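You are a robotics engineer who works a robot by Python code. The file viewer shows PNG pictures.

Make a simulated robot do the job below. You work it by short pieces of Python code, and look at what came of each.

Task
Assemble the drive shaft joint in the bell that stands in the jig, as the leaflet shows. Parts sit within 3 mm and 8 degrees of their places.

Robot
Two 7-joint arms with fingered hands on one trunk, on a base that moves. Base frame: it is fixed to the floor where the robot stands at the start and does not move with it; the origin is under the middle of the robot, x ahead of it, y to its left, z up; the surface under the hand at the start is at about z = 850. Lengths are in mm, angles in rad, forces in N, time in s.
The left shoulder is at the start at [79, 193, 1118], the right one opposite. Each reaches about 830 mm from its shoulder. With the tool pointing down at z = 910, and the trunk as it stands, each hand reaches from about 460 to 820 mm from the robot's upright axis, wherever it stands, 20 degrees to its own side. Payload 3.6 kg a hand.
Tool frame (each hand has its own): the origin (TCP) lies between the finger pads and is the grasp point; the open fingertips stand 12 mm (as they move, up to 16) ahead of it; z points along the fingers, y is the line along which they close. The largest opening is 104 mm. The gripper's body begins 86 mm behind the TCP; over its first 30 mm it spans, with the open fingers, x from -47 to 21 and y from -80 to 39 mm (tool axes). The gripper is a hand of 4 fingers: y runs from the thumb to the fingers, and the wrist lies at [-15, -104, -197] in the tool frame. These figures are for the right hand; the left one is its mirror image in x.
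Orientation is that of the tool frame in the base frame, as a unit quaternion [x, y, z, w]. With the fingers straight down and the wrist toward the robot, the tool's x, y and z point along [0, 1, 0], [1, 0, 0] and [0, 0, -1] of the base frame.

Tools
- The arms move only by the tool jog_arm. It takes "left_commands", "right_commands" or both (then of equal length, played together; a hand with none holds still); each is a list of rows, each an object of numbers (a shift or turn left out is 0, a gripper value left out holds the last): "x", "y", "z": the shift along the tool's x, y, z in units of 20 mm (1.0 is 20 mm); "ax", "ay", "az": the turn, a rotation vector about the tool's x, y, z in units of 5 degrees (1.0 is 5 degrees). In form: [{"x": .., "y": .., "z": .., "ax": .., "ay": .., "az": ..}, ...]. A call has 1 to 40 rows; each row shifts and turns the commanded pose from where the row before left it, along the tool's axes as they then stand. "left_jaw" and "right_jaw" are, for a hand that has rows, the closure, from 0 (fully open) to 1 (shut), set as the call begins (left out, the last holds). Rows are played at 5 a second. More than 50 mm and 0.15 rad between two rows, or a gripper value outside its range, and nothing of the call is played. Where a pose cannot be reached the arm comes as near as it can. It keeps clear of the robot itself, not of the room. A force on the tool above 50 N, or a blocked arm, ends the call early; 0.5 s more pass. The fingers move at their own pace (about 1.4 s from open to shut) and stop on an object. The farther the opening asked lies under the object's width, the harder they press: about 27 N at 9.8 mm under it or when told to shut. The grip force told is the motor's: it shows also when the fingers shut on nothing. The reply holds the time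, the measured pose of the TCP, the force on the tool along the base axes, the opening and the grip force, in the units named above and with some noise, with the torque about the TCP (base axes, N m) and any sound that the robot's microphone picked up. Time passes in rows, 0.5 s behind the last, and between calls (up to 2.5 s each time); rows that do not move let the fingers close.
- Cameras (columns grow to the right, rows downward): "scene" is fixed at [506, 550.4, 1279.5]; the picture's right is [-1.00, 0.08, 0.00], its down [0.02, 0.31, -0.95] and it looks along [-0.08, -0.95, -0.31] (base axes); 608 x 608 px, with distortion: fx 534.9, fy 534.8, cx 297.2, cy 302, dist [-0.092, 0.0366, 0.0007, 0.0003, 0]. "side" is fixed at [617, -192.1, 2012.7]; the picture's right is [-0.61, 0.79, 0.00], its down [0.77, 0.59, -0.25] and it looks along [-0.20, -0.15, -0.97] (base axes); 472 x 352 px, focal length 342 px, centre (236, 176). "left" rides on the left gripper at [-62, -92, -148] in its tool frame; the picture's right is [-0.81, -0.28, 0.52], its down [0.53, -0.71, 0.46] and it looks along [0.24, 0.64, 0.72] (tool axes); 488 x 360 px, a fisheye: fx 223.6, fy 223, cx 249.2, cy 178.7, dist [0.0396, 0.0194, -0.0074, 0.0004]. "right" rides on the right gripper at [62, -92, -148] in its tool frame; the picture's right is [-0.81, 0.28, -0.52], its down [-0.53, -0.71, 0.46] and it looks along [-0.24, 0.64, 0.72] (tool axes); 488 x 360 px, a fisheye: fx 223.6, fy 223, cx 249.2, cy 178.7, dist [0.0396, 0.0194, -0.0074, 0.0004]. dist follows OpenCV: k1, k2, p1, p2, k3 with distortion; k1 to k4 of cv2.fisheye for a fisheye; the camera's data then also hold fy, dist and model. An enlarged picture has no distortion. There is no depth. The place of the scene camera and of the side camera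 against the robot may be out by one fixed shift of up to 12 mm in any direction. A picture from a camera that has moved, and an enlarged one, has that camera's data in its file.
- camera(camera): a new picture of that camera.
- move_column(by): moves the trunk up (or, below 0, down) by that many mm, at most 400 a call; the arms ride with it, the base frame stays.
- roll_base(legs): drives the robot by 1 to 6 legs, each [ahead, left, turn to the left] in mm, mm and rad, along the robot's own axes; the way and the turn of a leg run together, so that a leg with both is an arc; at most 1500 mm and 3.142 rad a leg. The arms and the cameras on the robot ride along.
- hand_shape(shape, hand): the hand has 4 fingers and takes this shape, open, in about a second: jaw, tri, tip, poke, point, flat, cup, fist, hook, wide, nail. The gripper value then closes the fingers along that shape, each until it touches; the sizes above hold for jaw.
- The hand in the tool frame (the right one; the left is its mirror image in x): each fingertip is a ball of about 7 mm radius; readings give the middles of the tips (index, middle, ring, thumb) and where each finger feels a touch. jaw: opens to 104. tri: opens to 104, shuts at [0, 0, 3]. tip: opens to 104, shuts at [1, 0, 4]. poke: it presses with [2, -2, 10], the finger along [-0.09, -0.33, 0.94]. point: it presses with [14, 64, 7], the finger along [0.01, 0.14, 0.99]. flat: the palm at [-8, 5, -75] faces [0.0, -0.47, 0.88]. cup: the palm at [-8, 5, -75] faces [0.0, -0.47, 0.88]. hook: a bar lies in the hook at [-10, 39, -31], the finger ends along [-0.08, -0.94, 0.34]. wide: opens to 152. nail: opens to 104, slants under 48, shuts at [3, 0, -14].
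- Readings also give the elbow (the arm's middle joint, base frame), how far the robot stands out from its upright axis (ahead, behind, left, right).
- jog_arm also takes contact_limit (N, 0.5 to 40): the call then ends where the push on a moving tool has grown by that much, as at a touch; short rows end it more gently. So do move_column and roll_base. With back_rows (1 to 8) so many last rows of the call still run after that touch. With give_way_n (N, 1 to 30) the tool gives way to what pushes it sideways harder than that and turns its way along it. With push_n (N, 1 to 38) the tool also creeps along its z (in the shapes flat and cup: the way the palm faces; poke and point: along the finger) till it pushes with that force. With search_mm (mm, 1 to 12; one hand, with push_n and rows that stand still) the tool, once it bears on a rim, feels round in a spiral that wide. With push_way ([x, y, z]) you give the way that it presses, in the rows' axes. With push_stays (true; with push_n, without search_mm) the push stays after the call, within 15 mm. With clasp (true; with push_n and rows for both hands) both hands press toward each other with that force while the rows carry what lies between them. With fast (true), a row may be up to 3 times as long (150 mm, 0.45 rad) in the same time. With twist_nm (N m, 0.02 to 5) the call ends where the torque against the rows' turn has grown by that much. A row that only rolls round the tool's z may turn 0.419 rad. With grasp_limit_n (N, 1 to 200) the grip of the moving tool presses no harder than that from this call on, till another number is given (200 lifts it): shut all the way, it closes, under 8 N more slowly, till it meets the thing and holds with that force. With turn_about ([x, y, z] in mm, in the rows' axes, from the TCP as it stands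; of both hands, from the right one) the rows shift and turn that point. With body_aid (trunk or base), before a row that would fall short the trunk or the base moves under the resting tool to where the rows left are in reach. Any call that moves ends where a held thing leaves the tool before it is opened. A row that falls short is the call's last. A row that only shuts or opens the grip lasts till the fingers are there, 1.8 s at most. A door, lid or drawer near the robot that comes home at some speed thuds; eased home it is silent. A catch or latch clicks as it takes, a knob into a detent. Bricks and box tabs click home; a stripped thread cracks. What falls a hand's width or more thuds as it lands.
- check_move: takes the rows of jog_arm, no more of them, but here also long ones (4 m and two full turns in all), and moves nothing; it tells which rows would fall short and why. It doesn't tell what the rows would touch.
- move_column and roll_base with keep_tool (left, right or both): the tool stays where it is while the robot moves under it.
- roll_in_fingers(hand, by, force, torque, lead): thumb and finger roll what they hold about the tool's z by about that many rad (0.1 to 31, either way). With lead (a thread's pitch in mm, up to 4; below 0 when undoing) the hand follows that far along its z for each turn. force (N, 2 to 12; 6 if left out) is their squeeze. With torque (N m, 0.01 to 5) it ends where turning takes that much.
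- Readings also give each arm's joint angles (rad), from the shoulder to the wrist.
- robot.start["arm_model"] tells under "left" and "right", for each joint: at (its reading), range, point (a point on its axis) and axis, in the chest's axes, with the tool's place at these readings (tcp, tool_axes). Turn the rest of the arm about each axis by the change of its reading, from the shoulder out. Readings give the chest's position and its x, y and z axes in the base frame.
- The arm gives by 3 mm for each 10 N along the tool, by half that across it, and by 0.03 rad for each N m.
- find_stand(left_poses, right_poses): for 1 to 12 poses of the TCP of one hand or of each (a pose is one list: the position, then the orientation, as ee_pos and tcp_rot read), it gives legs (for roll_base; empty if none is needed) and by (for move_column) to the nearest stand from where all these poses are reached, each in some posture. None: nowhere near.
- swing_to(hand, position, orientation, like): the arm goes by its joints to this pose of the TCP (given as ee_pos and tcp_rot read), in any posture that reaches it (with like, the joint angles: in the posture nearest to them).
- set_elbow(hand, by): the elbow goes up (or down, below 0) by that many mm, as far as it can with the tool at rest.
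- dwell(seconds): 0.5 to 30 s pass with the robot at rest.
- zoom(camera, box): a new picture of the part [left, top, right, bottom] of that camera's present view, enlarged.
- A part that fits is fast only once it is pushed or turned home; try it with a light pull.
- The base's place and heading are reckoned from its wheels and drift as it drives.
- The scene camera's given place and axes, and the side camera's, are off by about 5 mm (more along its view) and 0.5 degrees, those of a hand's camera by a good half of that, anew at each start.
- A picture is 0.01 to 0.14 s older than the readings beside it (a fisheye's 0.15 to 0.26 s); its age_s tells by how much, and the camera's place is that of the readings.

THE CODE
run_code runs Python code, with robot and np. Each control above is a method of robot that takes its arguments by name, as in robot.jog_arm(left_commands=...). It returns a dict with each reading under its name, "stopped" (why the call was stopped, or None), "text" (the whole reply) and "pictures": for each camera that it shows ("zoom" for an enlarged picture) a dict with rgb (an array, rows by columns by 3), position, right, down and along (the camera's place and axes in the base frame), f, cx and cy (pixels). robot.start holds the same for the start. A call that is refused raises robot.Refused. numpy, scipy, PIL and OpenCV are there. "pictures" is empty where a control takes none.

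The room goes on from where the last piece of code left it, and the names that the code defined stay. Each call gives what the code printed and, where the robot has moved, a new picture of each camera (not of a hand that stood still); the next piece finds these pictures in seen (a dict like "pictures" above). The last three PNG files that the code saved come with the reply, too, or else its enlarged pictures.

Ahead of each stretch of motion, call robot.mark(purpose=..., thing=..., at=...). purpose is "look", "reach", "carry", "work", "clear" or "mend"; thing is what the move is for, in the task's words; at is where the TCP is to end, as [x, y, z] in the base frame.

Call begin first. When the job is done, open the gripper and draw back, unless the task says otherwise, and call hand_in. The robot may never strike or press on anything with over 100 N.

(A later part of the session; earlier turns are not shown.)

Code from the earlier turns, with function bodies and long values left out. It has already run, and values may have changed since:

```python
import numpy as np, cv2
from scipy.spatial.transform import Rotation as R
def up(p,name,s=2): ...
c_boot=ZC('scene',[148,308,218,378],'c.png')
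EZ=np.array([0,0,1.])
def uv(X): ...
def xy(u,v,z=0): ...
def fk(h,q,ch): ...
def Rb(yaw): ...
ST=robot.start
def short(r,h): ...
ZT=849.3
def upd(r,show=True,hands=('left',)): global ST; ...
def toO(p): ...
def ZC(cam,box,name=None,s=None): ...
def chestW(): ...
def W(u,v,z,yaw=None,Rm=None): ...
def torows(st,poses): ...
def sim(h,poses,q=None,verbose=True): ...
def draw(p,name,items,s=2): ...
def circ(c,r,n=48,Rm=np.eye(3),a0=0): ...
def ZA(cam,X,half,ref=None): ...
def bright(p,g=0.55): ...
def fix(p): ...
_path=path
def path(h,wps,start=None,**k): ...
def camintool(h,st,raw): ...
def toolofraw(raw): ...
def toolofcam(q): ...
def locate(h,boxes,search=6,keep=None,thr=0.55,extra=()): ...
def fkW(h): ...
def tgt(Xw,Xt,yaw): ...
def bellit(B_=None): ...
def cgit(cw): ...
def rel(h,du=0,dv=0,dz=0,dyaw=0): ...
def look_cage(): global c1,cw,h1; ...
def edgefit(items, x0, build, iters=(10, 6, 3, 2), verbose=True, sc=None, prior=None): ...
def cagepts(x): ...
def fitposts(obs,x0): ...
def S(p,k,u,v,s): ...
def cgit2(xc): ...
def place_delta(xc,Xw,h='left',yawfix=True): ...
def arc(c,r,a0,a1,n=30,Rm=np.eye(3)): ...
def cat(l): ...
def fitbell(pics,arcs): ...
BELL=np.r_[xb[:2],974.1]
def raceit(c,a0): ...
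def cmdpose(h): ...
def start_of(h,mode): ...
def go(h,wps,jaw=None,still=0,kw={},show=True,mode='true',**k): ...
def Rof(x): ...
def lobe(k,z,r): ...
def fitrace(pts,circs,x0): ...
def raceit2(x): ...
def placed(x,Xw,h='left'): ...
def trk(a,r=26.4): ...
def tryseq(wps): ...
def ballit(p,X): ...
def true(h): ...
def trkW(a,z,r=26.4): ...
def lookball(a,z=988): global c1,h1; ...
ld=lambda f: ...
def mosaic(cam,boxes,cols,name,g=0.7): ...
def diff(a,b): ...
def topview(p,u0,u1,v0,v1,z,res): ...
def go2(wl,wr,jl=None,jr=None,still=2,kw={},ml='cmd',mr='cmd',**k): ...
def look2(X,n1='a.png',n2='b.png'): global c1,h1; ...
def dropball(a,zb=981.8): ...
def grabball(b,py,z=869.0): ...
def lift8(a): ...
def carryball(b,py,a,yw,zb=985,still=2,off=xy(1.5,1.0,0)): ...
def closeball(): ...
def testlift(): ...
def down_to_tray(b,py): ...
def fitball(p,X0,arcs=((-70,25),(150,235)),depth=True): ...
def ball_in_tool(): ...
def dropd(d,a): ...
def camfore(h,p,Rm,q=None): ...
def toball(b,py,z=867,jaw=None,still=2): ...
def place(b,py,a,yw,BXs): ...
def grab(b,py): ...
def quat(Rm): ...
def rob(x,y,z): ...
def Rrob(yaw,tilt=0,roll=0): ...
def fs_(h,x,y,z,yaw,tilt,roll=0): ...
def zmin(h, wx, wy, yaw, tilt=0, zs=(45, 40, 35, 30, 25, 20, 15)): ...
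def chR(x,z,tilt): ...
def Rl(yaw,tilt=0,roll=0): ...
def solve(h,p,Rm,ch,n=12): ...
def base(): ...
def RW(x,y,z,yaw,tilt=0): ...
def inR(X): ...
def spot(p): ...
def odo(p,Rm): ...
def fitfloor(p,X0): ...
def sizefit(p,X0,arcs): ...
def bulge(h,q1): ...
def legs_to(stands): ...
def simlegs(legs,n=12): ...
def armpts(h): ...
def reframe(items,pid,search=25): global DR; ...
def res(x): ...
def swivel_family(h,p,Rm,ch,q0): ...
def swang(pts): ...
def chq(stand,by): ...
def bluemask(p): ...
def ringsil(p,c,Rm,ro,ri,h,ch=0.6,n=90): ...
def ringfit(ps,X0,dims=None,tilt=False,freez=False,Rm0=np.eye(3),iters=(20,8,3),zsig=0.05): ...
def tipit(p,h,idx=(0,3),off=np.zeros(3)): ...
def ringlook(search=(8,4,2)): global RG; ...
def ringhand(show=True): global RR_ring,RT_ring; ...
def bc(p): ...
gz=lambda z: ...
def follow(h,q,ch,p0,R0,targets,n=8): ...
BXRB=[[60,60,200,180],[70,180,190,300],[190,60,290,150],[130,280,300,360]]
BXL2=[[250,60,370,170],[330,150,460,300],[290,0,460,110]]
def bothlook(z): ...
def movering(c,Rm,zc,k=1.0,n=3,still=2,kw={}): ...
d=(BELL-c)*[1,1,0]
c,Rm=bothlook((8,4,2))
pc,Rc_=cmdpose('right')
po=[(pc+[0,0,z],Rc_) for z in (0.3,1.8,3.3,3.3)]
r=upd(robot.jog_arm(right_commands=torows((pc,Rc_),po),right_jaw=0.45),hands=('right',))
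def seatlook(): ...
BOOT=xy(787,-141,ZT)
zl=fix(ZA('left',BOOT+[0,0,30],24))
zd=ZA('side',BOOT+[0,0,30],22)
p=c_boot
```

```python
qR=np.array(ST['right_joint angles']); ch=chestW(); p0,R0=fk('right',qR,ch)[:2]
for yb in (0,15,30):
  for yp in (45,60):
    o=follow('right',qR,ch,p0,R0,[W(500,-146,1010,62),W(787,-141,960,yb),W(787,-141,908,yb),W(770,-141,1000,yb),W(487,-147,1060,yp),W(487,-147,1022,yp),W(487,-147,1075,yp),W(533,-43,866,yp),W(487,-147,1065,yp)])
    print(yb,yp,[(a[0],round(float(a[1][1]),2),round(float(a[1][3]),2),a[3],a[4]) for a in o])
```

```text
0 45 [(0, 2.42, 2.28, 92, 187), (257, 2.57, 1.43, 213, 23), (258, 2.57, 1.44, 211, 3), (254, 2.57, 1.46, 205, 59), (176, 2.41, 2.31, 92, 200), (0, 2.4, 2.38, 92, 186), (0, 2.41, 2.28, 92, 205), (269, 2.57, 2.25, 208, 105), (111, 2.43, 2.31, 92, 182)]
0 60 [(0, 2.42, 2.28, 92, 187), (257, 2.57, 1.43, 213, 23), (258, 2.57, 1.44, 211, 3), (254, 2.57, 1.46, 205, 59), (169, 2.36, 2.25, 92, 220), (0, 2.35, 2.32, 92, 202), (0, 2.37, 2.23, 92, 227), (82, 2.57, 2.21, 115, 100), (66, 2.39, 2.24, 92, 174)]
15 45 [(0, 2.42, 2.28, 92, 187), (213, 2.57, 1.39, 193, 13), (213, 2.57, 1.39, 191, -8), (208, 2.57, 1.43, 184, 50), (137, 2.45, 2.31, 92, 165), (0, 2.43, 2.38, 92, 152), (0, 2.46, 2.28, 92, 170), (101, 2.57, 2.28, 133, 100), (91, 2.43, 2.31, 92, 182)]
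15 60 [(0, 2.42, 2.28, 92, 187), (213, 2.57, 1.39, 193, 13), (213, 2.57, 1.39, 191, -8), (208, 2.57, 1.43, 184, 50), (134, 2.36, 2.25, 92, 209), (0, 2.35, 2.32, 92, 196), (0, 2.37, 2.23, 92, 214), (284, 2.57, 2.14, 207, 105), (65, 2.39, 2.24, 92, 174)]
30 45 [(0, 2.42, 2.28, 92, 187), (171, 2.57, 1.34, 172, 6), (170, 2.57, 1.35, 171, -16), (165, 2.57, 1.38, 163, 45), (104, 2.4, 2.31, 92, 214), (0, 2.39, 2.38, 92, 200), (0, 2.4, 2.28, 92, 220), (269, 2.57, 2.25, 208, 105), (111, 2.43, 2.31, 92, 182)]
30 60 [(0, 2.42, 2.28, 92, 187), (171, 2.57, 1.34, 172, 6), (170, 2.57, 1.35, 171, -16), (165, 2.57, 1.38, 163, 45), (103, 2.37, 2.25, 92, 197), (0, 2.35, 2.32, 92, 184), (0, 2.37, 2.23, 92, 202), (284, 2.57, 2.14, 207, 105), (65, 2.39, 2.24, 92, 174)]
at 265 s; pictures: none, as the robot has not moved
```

```python
pr,Rr_=start_of('right','cmd'); pl,Rl_=start_of('left','cmd')
wr=[(pr+[0,0,32],Rr_),W(465,-260,1040,68),W(430,-430,1040,72)]
wl=[W(680,100,1020,-32),W(783,-128,975,-25),W(787,-141,945,-25)]
o=sim('right',_path('right',wr,start=(pr,Rr_))[1]); o=sim('left',_path('left',wl,start=(pl,Rl_))[1])
rl=torows(*_path('left',wl,start=(pl,Rl_),vmax=42)); rr=torows(*_path('right',wr,start=(pr,Rr_),vmax=36))
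n=max(len(rl),len(rr))+2; rl+=[dict(x=0)]*(n-len(rl)); rr+=[dict(x=0)]*(n-len(rr))
c=robot.check_move(left_commands=rl,right_commands=rr); print(n,short(c,'left'),short(c,'right'))
if short(c,'left')=='ok' and short(c,'right')=='ok':
    robot.mark(purpose='reach',thing='boot',at=[float(c) for c in toO(BOOT+[0,0,62])])
    upd(robot.hand_shape(shape='tri',hand='left'),show=False)
    r=upd(robot.jog_arm(left_commands=rl,right_commands=rr,left_jaw=0.5,grasp_limit_n=12.),hands=('left','right'))
```

```text
sim err 0.0 min leaflet clearance 145 lowest elbow 1095.0 end elbow [ 184. -641. 1095.] [-0.17  1.44  1.27  2.18  2.21 -1.54 -0.61]
sim err 0.1 min leaflet clearance 156 lowest elbow 1049.0 end elbow [ 493.   98. 1049.] [ 1.88  0.21 -0.99  1.19  0.89 -1.34  0.36]
17 ok ok
stopped: None t 269.5
left uv [ 783.77 -141.89  945.66] yaw -25.0 tilt [-0.01  0.36] F [-0.6, 0.1, -0.1] T [-0.01, -0.03, 0.02] gap 51.8 grip 0.0 elbow [ 508.  119. 1052.] q [ 1.88  0.21 -0.99  1.19  0.89 -1.34  0.37]
  tips [[-8.7, 33.3, 4.7], [8.7, 32.9, 4.0], [25.5, -6.5, -55.1], [0.6, -33.1, 2.9]]
right uv [ 430.74 -430.96 1041.16] yaw 72.2 tilt [ 0.06 -0.15] F [-0.2, 0.1, 0.0] T [0.0, 0.0, -0.01] gap 57.2 grip 0.1 elbow [ 227. -631. 1096.] q [-0.1   1.44  1.2   2.18  2.21 -1.55 -0.61]
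  tips [[-0.4, 35.1, -7.0], [-9.2, -4.3, -47.4], [-24.9, -6.7, -55.6], [-0.8, -36.0, -7.6]]
  extra {'left_mean force': [0.32, -0.05, 0.04], 'right_mean force': [0.31, 0.39, -0.36], "left joints allow a turn about the tool's z of": [0.873, -1.396], "right joints allow a turn about the tool's z of": [0.873, -2.618], 'stops so far': 1}
at 270 s; pictures: scene, right, left, side
```

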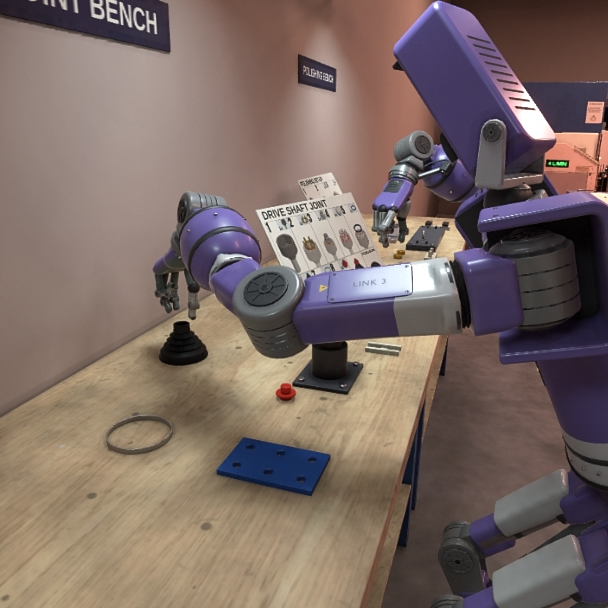

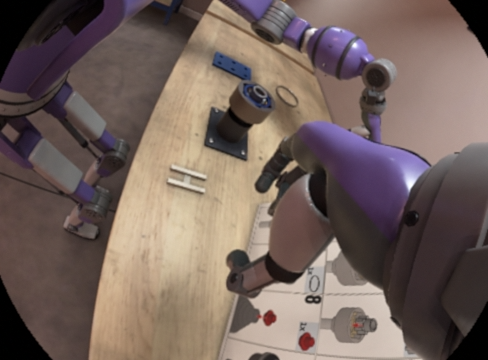

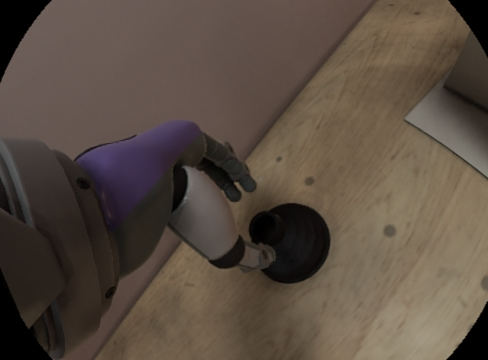

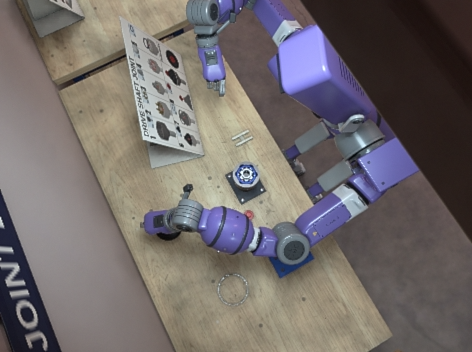

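```python
c2=ZA('side',BELL,29); up(bright(c2,.8),'c.png',2)
BXBT=[[290,60,410,190],[330,170,470,310],[180,270,340,360]]
locate('left',BXBT)
def lathe_sil(p,c,Rm,circles,n=72,keep=None):
    # circles: list of (r,z,mode) mode 'all','near','far','side' ; returns pts,tangents (selection by keep dict cache)
    an=np.arange(n)*2*np.pi/n; e=np.stack([np.cos(an),np.sin(an),0*an],1)@Rm.T; t=np.stack([-np.sin(an),np.cos(an),0*an],1)@Rm.T
    key=id(p)
    if key not in keep:
        vw=p['position']-c; vw=vw-Rm[:,2]*(vw@Rm[:,2]); vw/=np.linalg.norm(vw); k=e@vw
        keep[key]=[(k>lo)&(k<hi) for r_,z,lo,hi in circles]
    return np.vstack([c+r_*e[m]+z*Rm[:,2] for (r_,z,lo,hi),m in zip(circles,keep[key])]),np.vstack([t[m] for m in keep[key]])
BOOTC=[(48.5,0,0.05,1.1),(48.5,2.5,-0.45,-0.05),(16,67.5,-1.1,0.0),(12.4,67.5,0.2,1.1)]
def lathefit(ps,X0,circles,tilt=False,zsig=0.05,Rm0=np.eye(3),iters=(14,7,3)):
    keep={}
    def un(x): return x[:3],R.from_rotvec([x[3],x[4],0]).as_matrix()@Rm0
    x=edgefit(ps,np.r_[X0,0,0],lambda x,p:lathe_sil(p,*un(x),circles,keep=keep),iters=iters,sc=[1,1,1,.02,.02],prior=lambda x:np.r_[(x[2]-X0[2])/zsig,x[3:5]/(0.5 if tilt else 1e-4)])
    c,Rm=un(x); return c,Rm,[lathe_sil(p,c,Rm,circles,keep=keep)[0] for p in ps]
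zl=fix(ZC('left',[225,175,355,305])); zs=ZA('scene',BOOT+[0,0,45],42)
c,Rm,S_=lathefit([zl,zs],BOOT,BOOTC); BOOT=c.copy(); pT,RT=true('left'); print(uv(c),'neck top in tool',RT.T@(c+[0,0,67.5]-pT))
draw(bright(zl,.5),'a.png',[(S_[0],(0,255,0))]+tipit(zl,'left',(0,1,3)),2); draw(bright(zs,.6),'b.png',[(S_[1],(0,255,0))]+tipit(zs,'left',(0,1,3)),2)
```

```text
locate [87, 105, 62] shift uv [ 0.45 -3.21 -0.11] rot [ 0.02  0.   -0.09] rms [0.14, 0.12, 0.21] true tcp [ 784.48 -142.39  945.18] fk [ 785.46 -142.05  944.45]
edgefit median px 0.26
[ 787.46 -141.65  849.58] neck top in tool [ 1.89  2.47 28.1 ]
at 270 s; pictures: c.png, a.png, b.png
```

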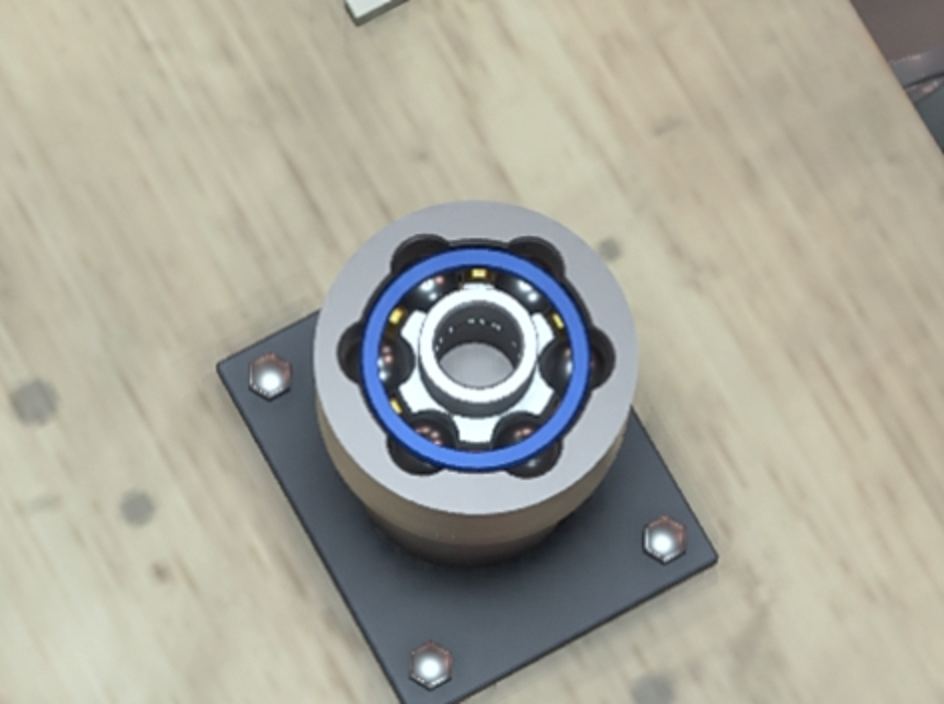

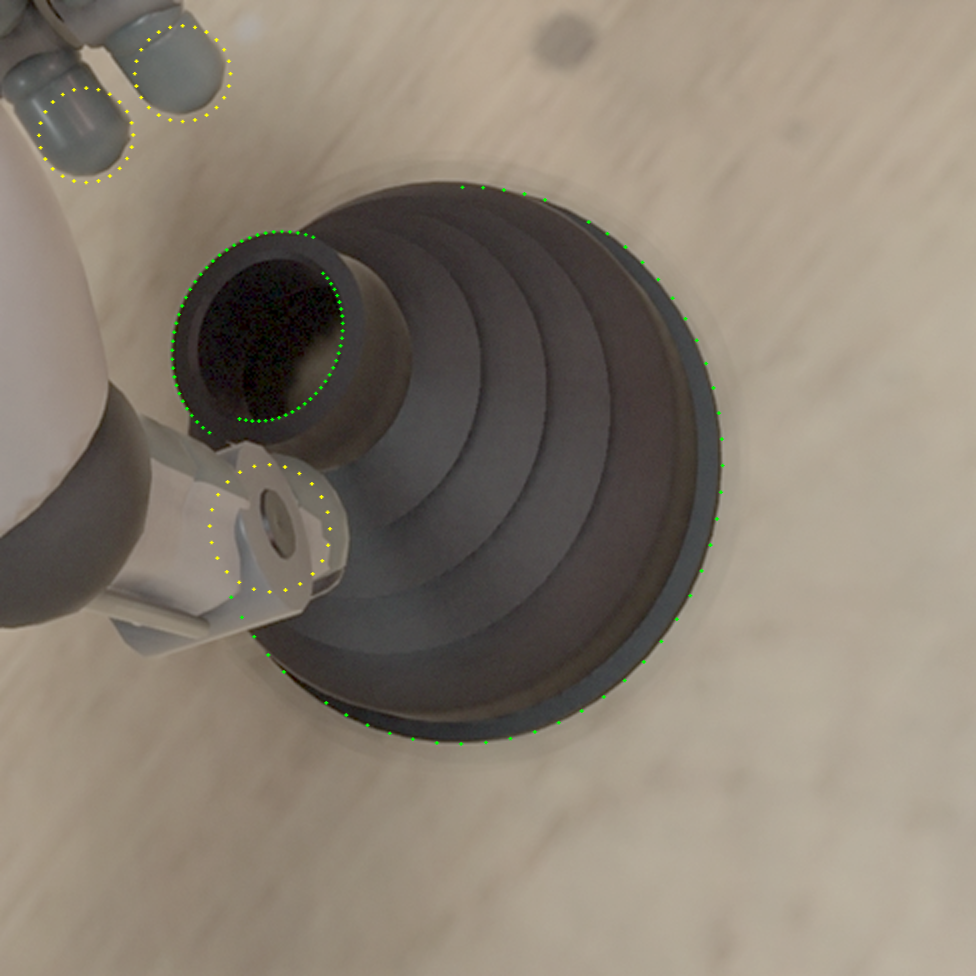

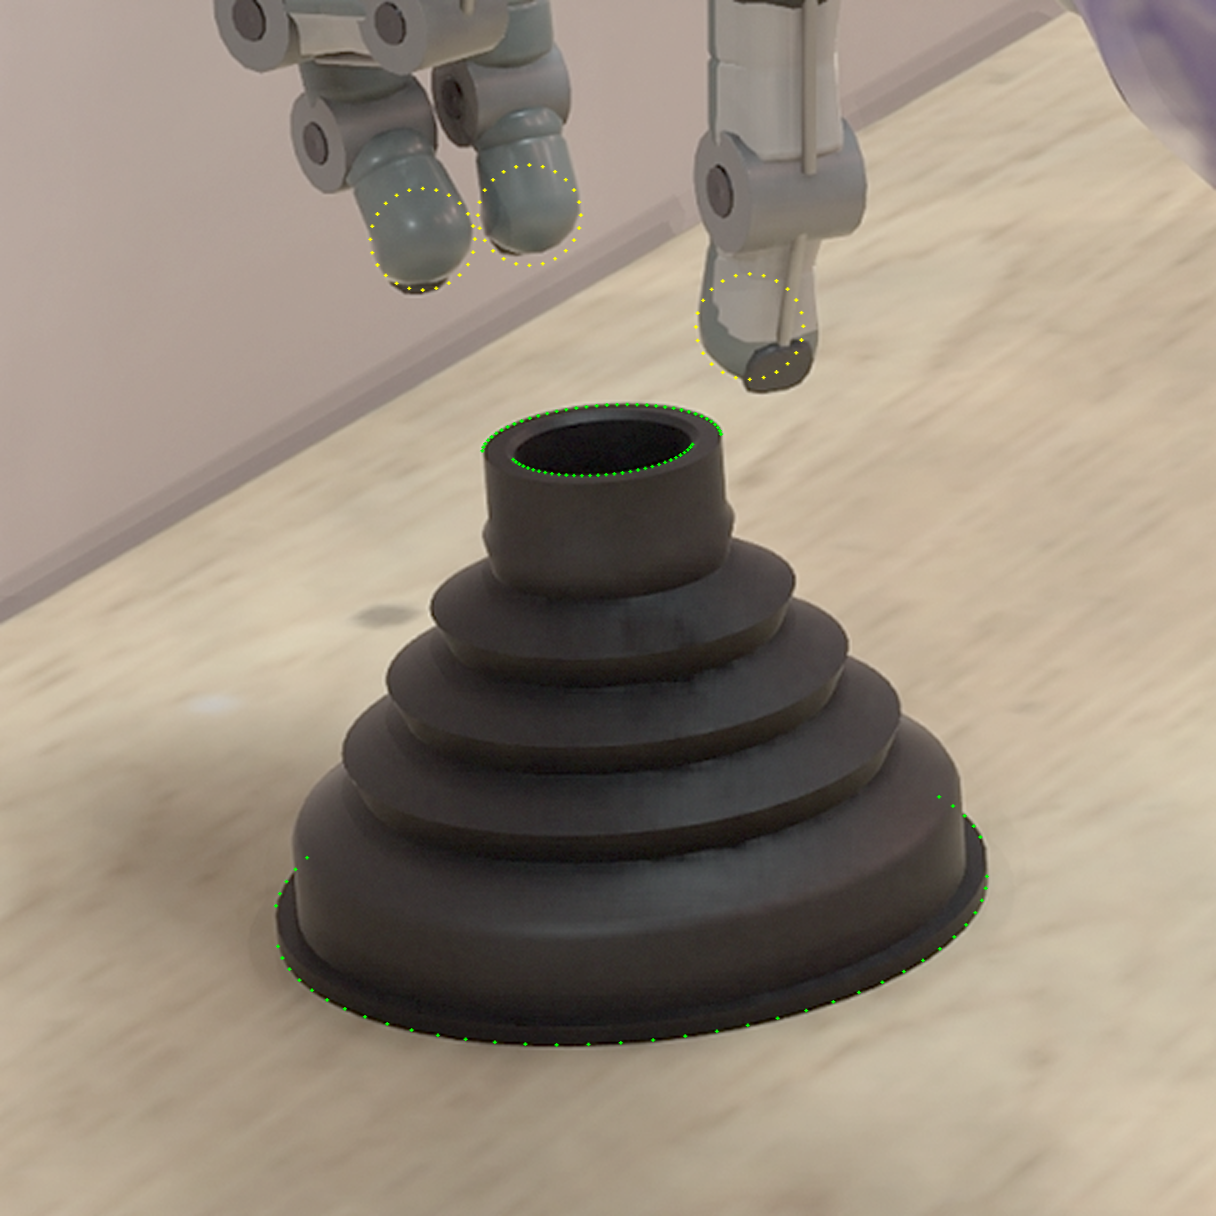

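```python
rows=[dict(x=0.06,y=0.05,z=0.5),dict(x=0.035,y=0.035,z=0.6),dict(z=0.33),dict(z=0.12)]
r=upd(robot.jog_arm(left_commands=rows),show=False); print(r['stopped'],r['left_ft_force'],r.get('left_touch'))
r=upd(robot.jog_arm(left_commands=[dict(x=0)]*3,left_jaw=0.80,grasp_limit_n=10.))
t=r.get('left_touch')
if t and t[0] and t[1] and t[3]:
    robot.mark(purpose='carry',thing='boot',at=[float(c) for c in toO(BELL+[0,0,52])])
    r=upd(robot.jog_arm(left_commands=[dict(z=-0.15),dict(z=-0.3),dict(z=-0.3)]+[dict(x=0)]*2))
locate('left',BXBT); pT,RT=true('left')
zl=fix(ZC('left',[205,150,365,310])); zs=ZA('scene',BOOT+[0,0,50],42)
c,Rm,S_=lathefit([zl,zs],pT+RT@np.array([0,0.8,64.5]),BOOTC,tilt=True,zsig=5); print(uv(c),np.degrees(uv(Rm[:,2])[:2]),'base in tool',RT.T@(c-pT),'top',RT.T@(c+67.5*Rm[:,2]-pT))
draw(bright(zl,.5),'a.png',[(S_[0],(0,255,0))],2); draw(bright(zs,.6),'b.png',[(S_[1],(0,255,0))],2)
```

```text
None [0.4, -0.3, -0.2] None
stopped: None t 272.1
left uv [ 788.57 -138.79  914.76] yaw -24.9 tilt [0.07 0.15] F [0.7, 0.3, 0.3] T [-0.04, -0.06, 0.01] gap 27.7 grip 9.7 elbow [ 503.  123. 1040.] q [ 1.84  0.22 -1.03  1.17  0.88 -1.27  0.37]
  tips [[-8.2, 20.2, 3.8], [9.2, 20.3, 4.0], [25.6, -5.9, -63.4], [0.5, -21.5, 3.1]]
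  extra {'left_mean force': [0.25, -0.04, 0.33], 'left_touch': [[-6.0, 15.3, 3.3], [4.8, 18.0, 10.7], None, [-0.7, -15.6, 2.2]], 'right_mean force': [-0.36, 0.01, 0.1], "left joints allow a turn about the tool's z of": [0.873, -1.396], 'stops so far': 1}
stopped: None t 273.2
left uv [ 789.7  -141.35  929.56] yaw -24.9 tilt [-0.04  0.11] F [0.6, -0.7, -0.3] T [-0.01, -0.01, 0.02] gap 27.2 grip 9.6 elbow [ 508.  119. 1050.] q [ 1.87  0.22 -1.02  1.17  0.89 -1.3   0.37]
  tips [[-8.2, 20.2, 3.8], [9.2, 18.8, 4.2], [25.3, -4.1, -66.0], [0.5, -21.5, 3.1]]
  extra {'left_mean force': [-0.32, 0.0, -0.2], 'left_touch': [[-6.0, 14.6, 4.0], [4.5, 15.7, 8.6], None, [-0.5, -15.9, 3.3]], 'right_mean force': [-0.07, -0.17, -0.36], "left joints allow a turn about the tool's z of": [0.873, -1.396], 'stops so far': 1}
locate [71, 86, 49] shift uv [-0.57 -1.9  -0.46] rot [-0.01  0.   -0.11] rms [0.15, 0.2, 0.19] true tcp [ 788.59 -141.44  928.01] fk [ 789.77 -141.96  929.06]
edgefit median px 0.33
[ 783.73 -147.16  864.7 ] [3.87 3.99] base in tool [-7.27 -1.84 63.31] top [-1.04  0.14 -3.87]
at 273 s; pictures: scene, left, side, a.png, b.png
```

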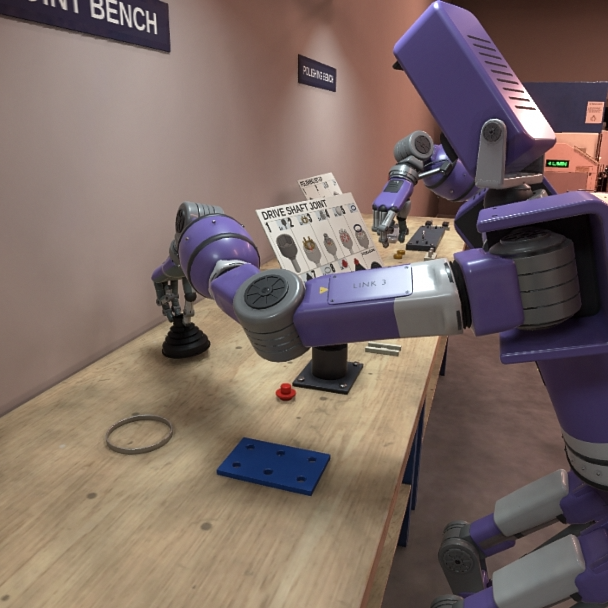

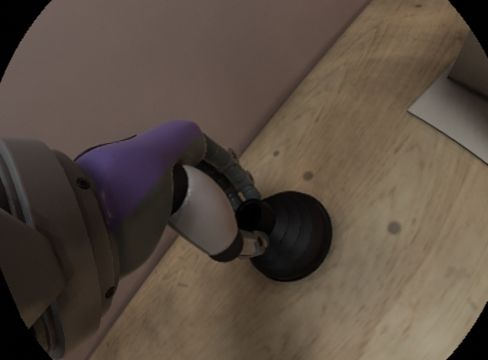

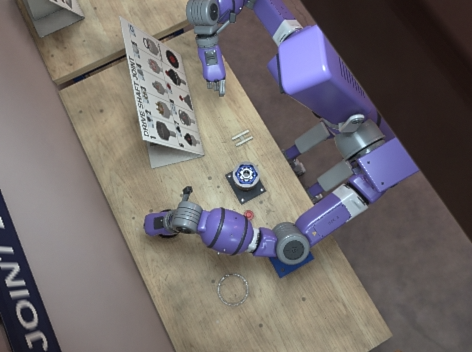

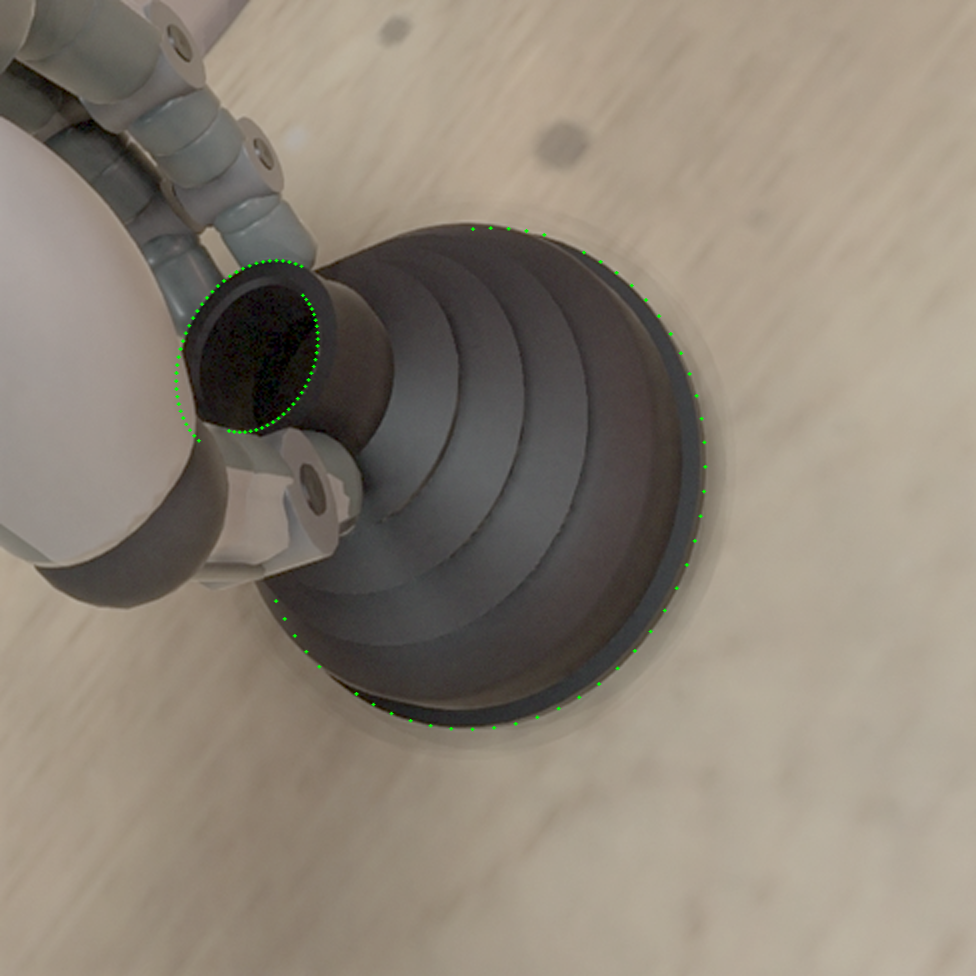

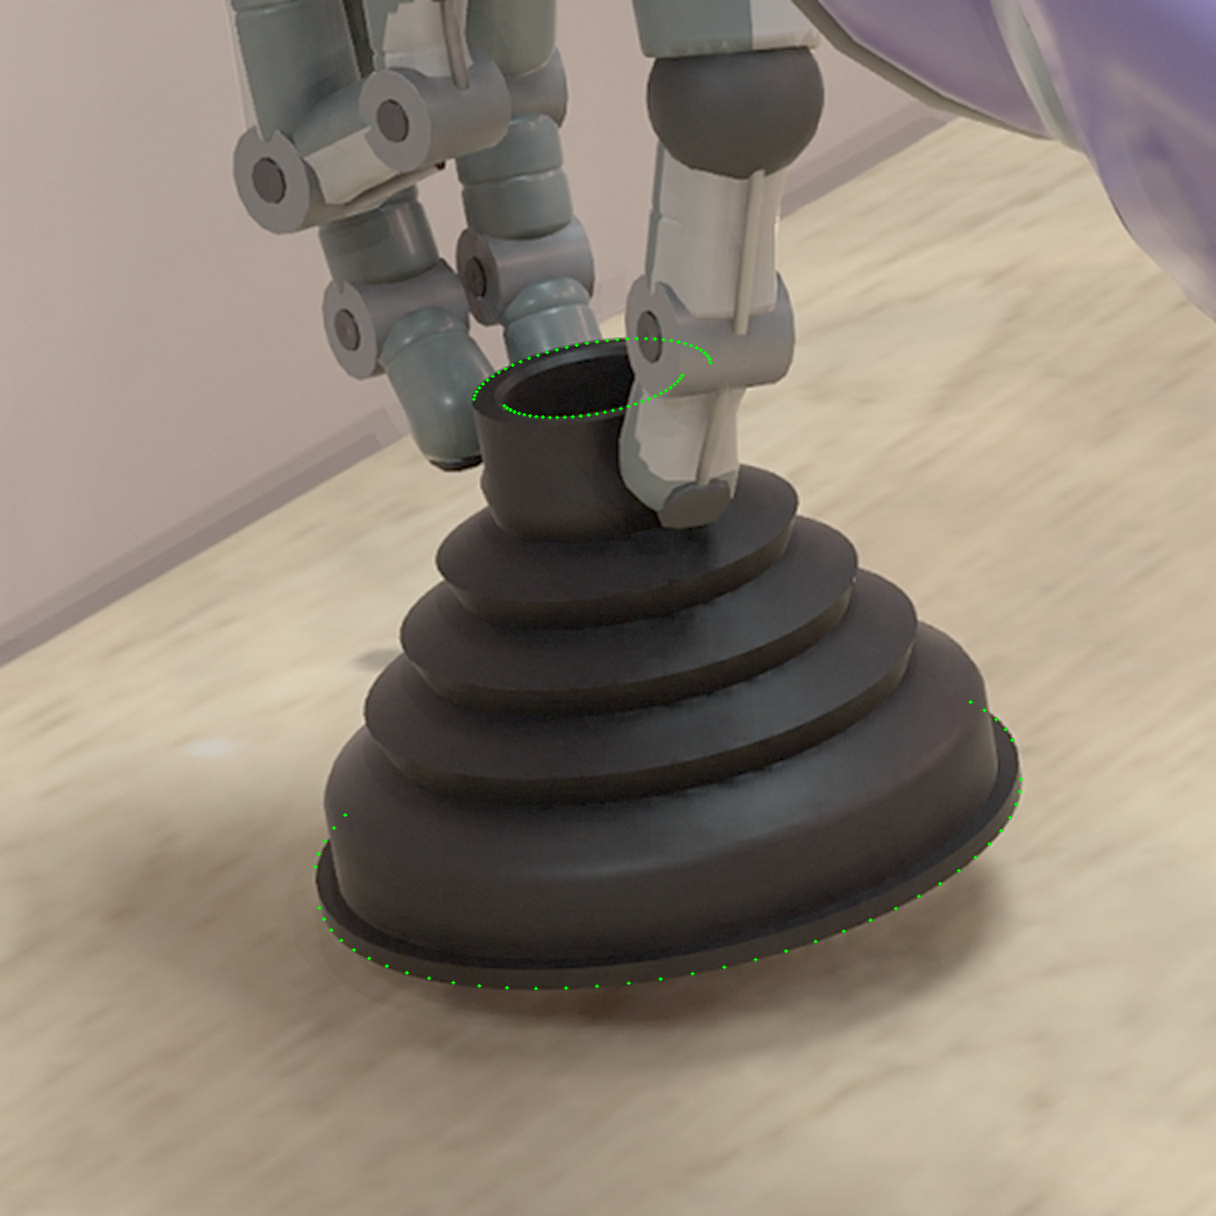

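```python
BT_t=RT.T@(c-pT); BT_R=RT.T@Rm
def upright(yaw,Rin):
    R0=Rb(yaw); a=R0@Rin[:,2]; rv=np.cross(a,EZ); rv=rv/np.linalg.norm(rv)*np.arccos(np.clip(a@EZ,-1,1)); return R.from_rotvec(rv).as_matrix()@R0
yw=-55; Rg=upright(yw,BT_R); gb=lambda z:BELL*[1,1,0]+[0,0,z]-Rg@BT_t
p_,R_=start_of('left','cmd')
wp=[(p_+xy(-12,0,50),R_),(gb(1008)+xy(130,0),upright(-42,BT_R)),(gb(1004)+xy(25,0),Rg),(gb(992),Rg)]
st,po=_path('left',wp,start=(p_,R_),vmax=36,wmax=5); o=sim('left',po)
rows=torows((p_,R_),po)+[dict(x=0)]*2; c_=short(robot.check_move(left_commands=torows((p_,R_),po+[(gb(958),Rg)])),'left'); print(len(rows),c_)
BXRS=[[110,60,210,170],[110,190,230,330],[190,20,300,90]]
def bootlook(iters=(14,7,3)):
    global BT_t,BT_R
    locate('left',BXL3); locate('right',BXRS); pT,RT=true('left')
    zl=fix(ZC('left',[205,150,365,310])); X0=pT+RT@BT_t; zr=fix(ZA('right',X0+[0,0,10],48))
    c,Rm,S_=lathefit([zl,zr],X0,BOOTC,tilt=True,zsig=5,Rm0=RT@BT_R,iters=iters); BT_t=RT.T@(c-pT); BT_R=RT.T@Rm
    print('base - bell',uv(c-BELL),'tilt',np.degrees(uv(Rm[:,2])[:2]),'base in tool',BT_t,'top',RT.T@(c+67.5*Rm[:,2]-pT))
    draw(bright(zl,.5),'a.png',[(S_[0],(0,255,0)),(circ(BELL-[0,0,30],42,72),(255,255,0))],2); draw(bright(zr,.6),'b.png',[(S_[1],(0,255,0)),(circ(BELL,42,72),(255,255,0))],2)
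    return c,Rm
BXL3=[[290,40,440,170],[350,160,450,300],[250,290,420,360],[150,270,270,360]]
if c_=='ok':
    r=upd(robot.jog_arm(left_commands=rows)); c,Rm=bootlook((20,8,3))
```

```text
sim err 0.0 min leaflet clearance 144 lowest elbow 1055.0 end elbow [ 480.  166. 1076.] [ 1.94  0.43 -0.8   2.31  1.33 -1.78  0.69]
14 ok
stopped: None t 276.1
left uv [ 485.73 -145.78 1054.46] yaw -55.0 tilt [ 5.56 -0.58] F [-0.1, 0.2, -0.2] T [0.0, 0.01, -0.01] gap 27.2 grip 9.8 elbow [ 488.  200. 1089.] q [ 1.98  0.47 -0.86  2.32  1.35 -1.72  0.71]
  tips [[-8.2, 20.2, 3.8], [9.2, 18.8, 4.2], [25.3, -4.1, -66.0], [0.5, -21.5, 3.1]]
  extra {'left_mean force': [-0.29, -0.17, -0.56], 'left_touch': [[-5.6, 16.7, 5.1], [4.9, 16.4, 8.1], None, [-0.9, -15.4, 3.1]], 'right_mean force': [-0.34, -0.14, -0.4], "left joints allow a turn about the tool's z of": [3.491, -2.443], 'stops so far': 1}
locate [104, 31, 133, 282] shift uv [-0.78 -1.58  0.32] rot [-0.09 -0.05 -0.14] rms [0.2, 0.29, 0.52, 0.25] true tcp [ 486.63 -146.08 1054.16] fk [ 486.82 -145.95 1053.54]
locate [80, 66, 154] shift uv [ 1.07 -2.14 -1.15] rot [ 0.08 -0.14  0.11] rms [0.25, 0.31, 0.33] true tcp [ 431.07 -431.88 1039.44] fk [ 430.23 -431.13 1039.97]
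edgefit median px 0.27
base - bell [-1.89 -0.53 15.95] tilt [ 0.32 -0.02] base in tool [-7.86 -1.69 63.62] top [-1.05  0.66 -3.49]
at 276 s; pictures: scene, left, side, a.png, b.png
```

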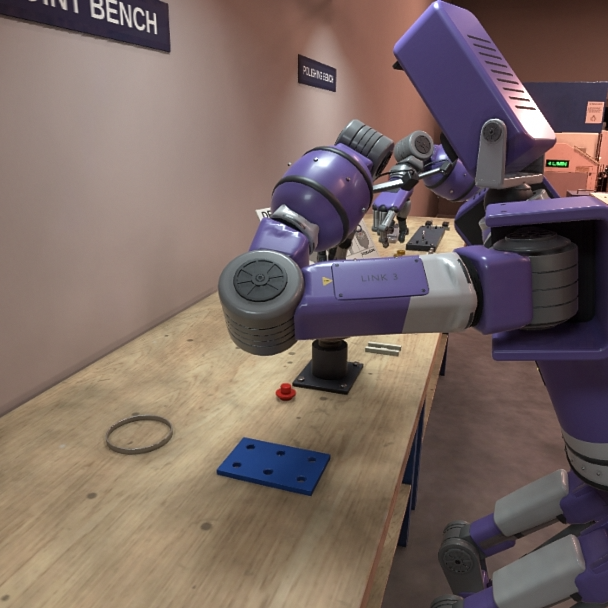

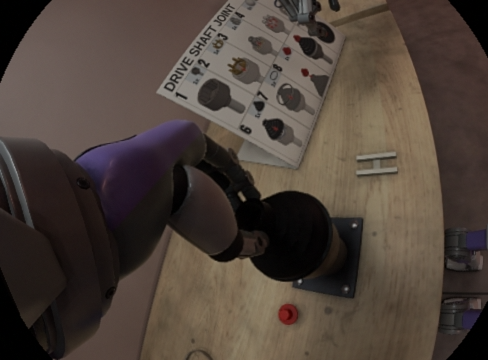

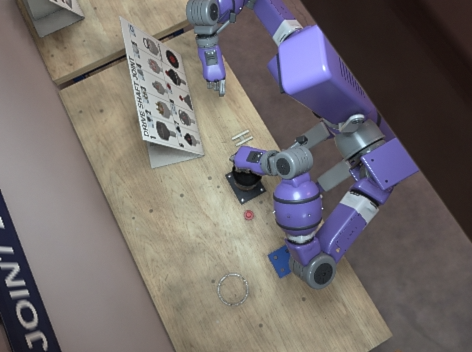

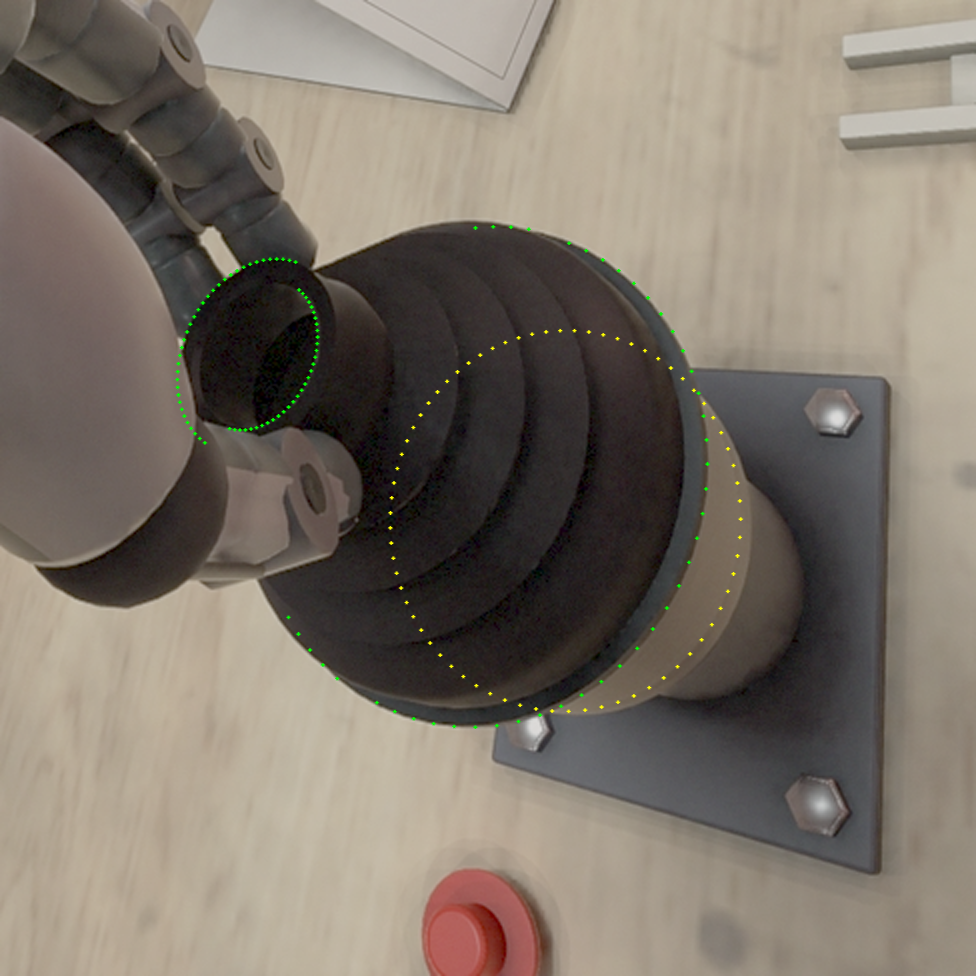

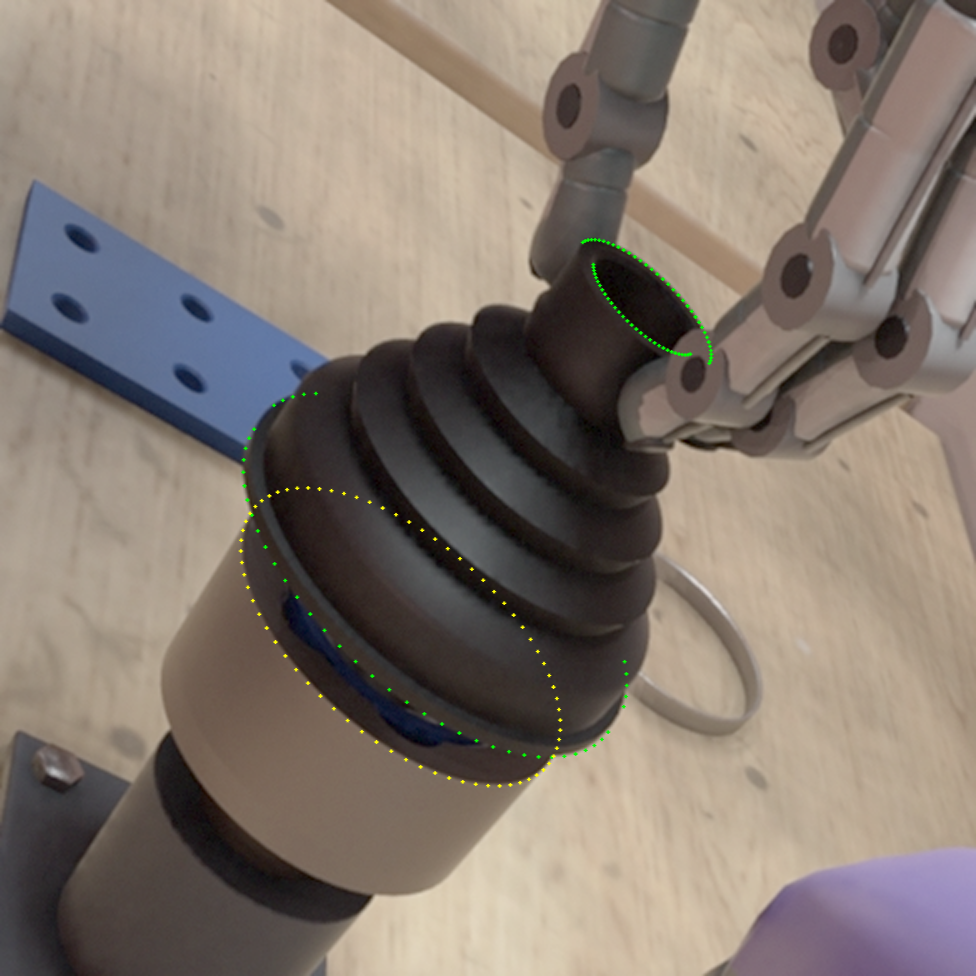

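```python
pc,Rc_=cmdpose('left'); d=BELL+[0,0,3]-c
po=[(pc+d*[f,f,fz],Rc_) for f,fz in [(0.7,0.45),(1,0.85),(1,1)]]
r=upd(robot.jog_arm(left_commands=torows((pc,Rc_),po)+[dict(x=0)]*2)); c,Rm=bootlook((8,4,2))
```

```text
stopped: None t 277.2
left uv [ 489.52 -144.48 1042.76] yaw -55.2 tilt [ 5.57 -0.7 ] F [0.0, 0.3, 0.2] T [0.0, -0.03, 0.0] gap 27.2 grip 10.2 elbow [ 489.  202. 1081.] q [ 1.95  0.48 -0.87  2.33  1.32 -1.7   0.7 ]
  tips [[-8.2, 20.2, 3.8], [9.2, 18.8, 4.2], [25.3, -4.1, -66.0], [0.5, -21.5, 3.1]]
  extra {'left_mean force': [0.08, -0.27, -0.67], 'left_touch': [[-6.6, 16.1, 4.2], [4.4, 16.2, 7.6], None, [-1.0, -14.8, 3.0]], 'right_mean force': [-0.53, 0.04, 0.13], "left joints allow a turn about the tool's z of": [3.665, -2.443], 'stops so far': 1}
locate [104, 31, 125, 276] shift uv [ 0.49 -2.38 -0.18] rot [-0.01 -0.02 -0.07] rms [0.18, 0.25, 0.46, 0.24] true tcp [ 489.07 -145.72 1041.99] fk [ 489.83 -145.53 1042.57]
locate [80, 66, 158] shift uv [ 1.23 -2.21 -1.1 ] rot [ 0.08 -0.14  0.12] rms [0.22, 0.33, 0.31] true tcp [ 431.23 -431.95 1039.49] fk [ 430.24 -431.12 1039.99]
edgefit median px 0.24
base - bell [ 0.3  -0.14  3.79] tilt [ 0.61 -0.02] base in tool [-7.86 -1.75 63.62] top [-0.96  0.7  -3.48]
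at 277 s; pictures: scene, left, side, a.png, b.png
```

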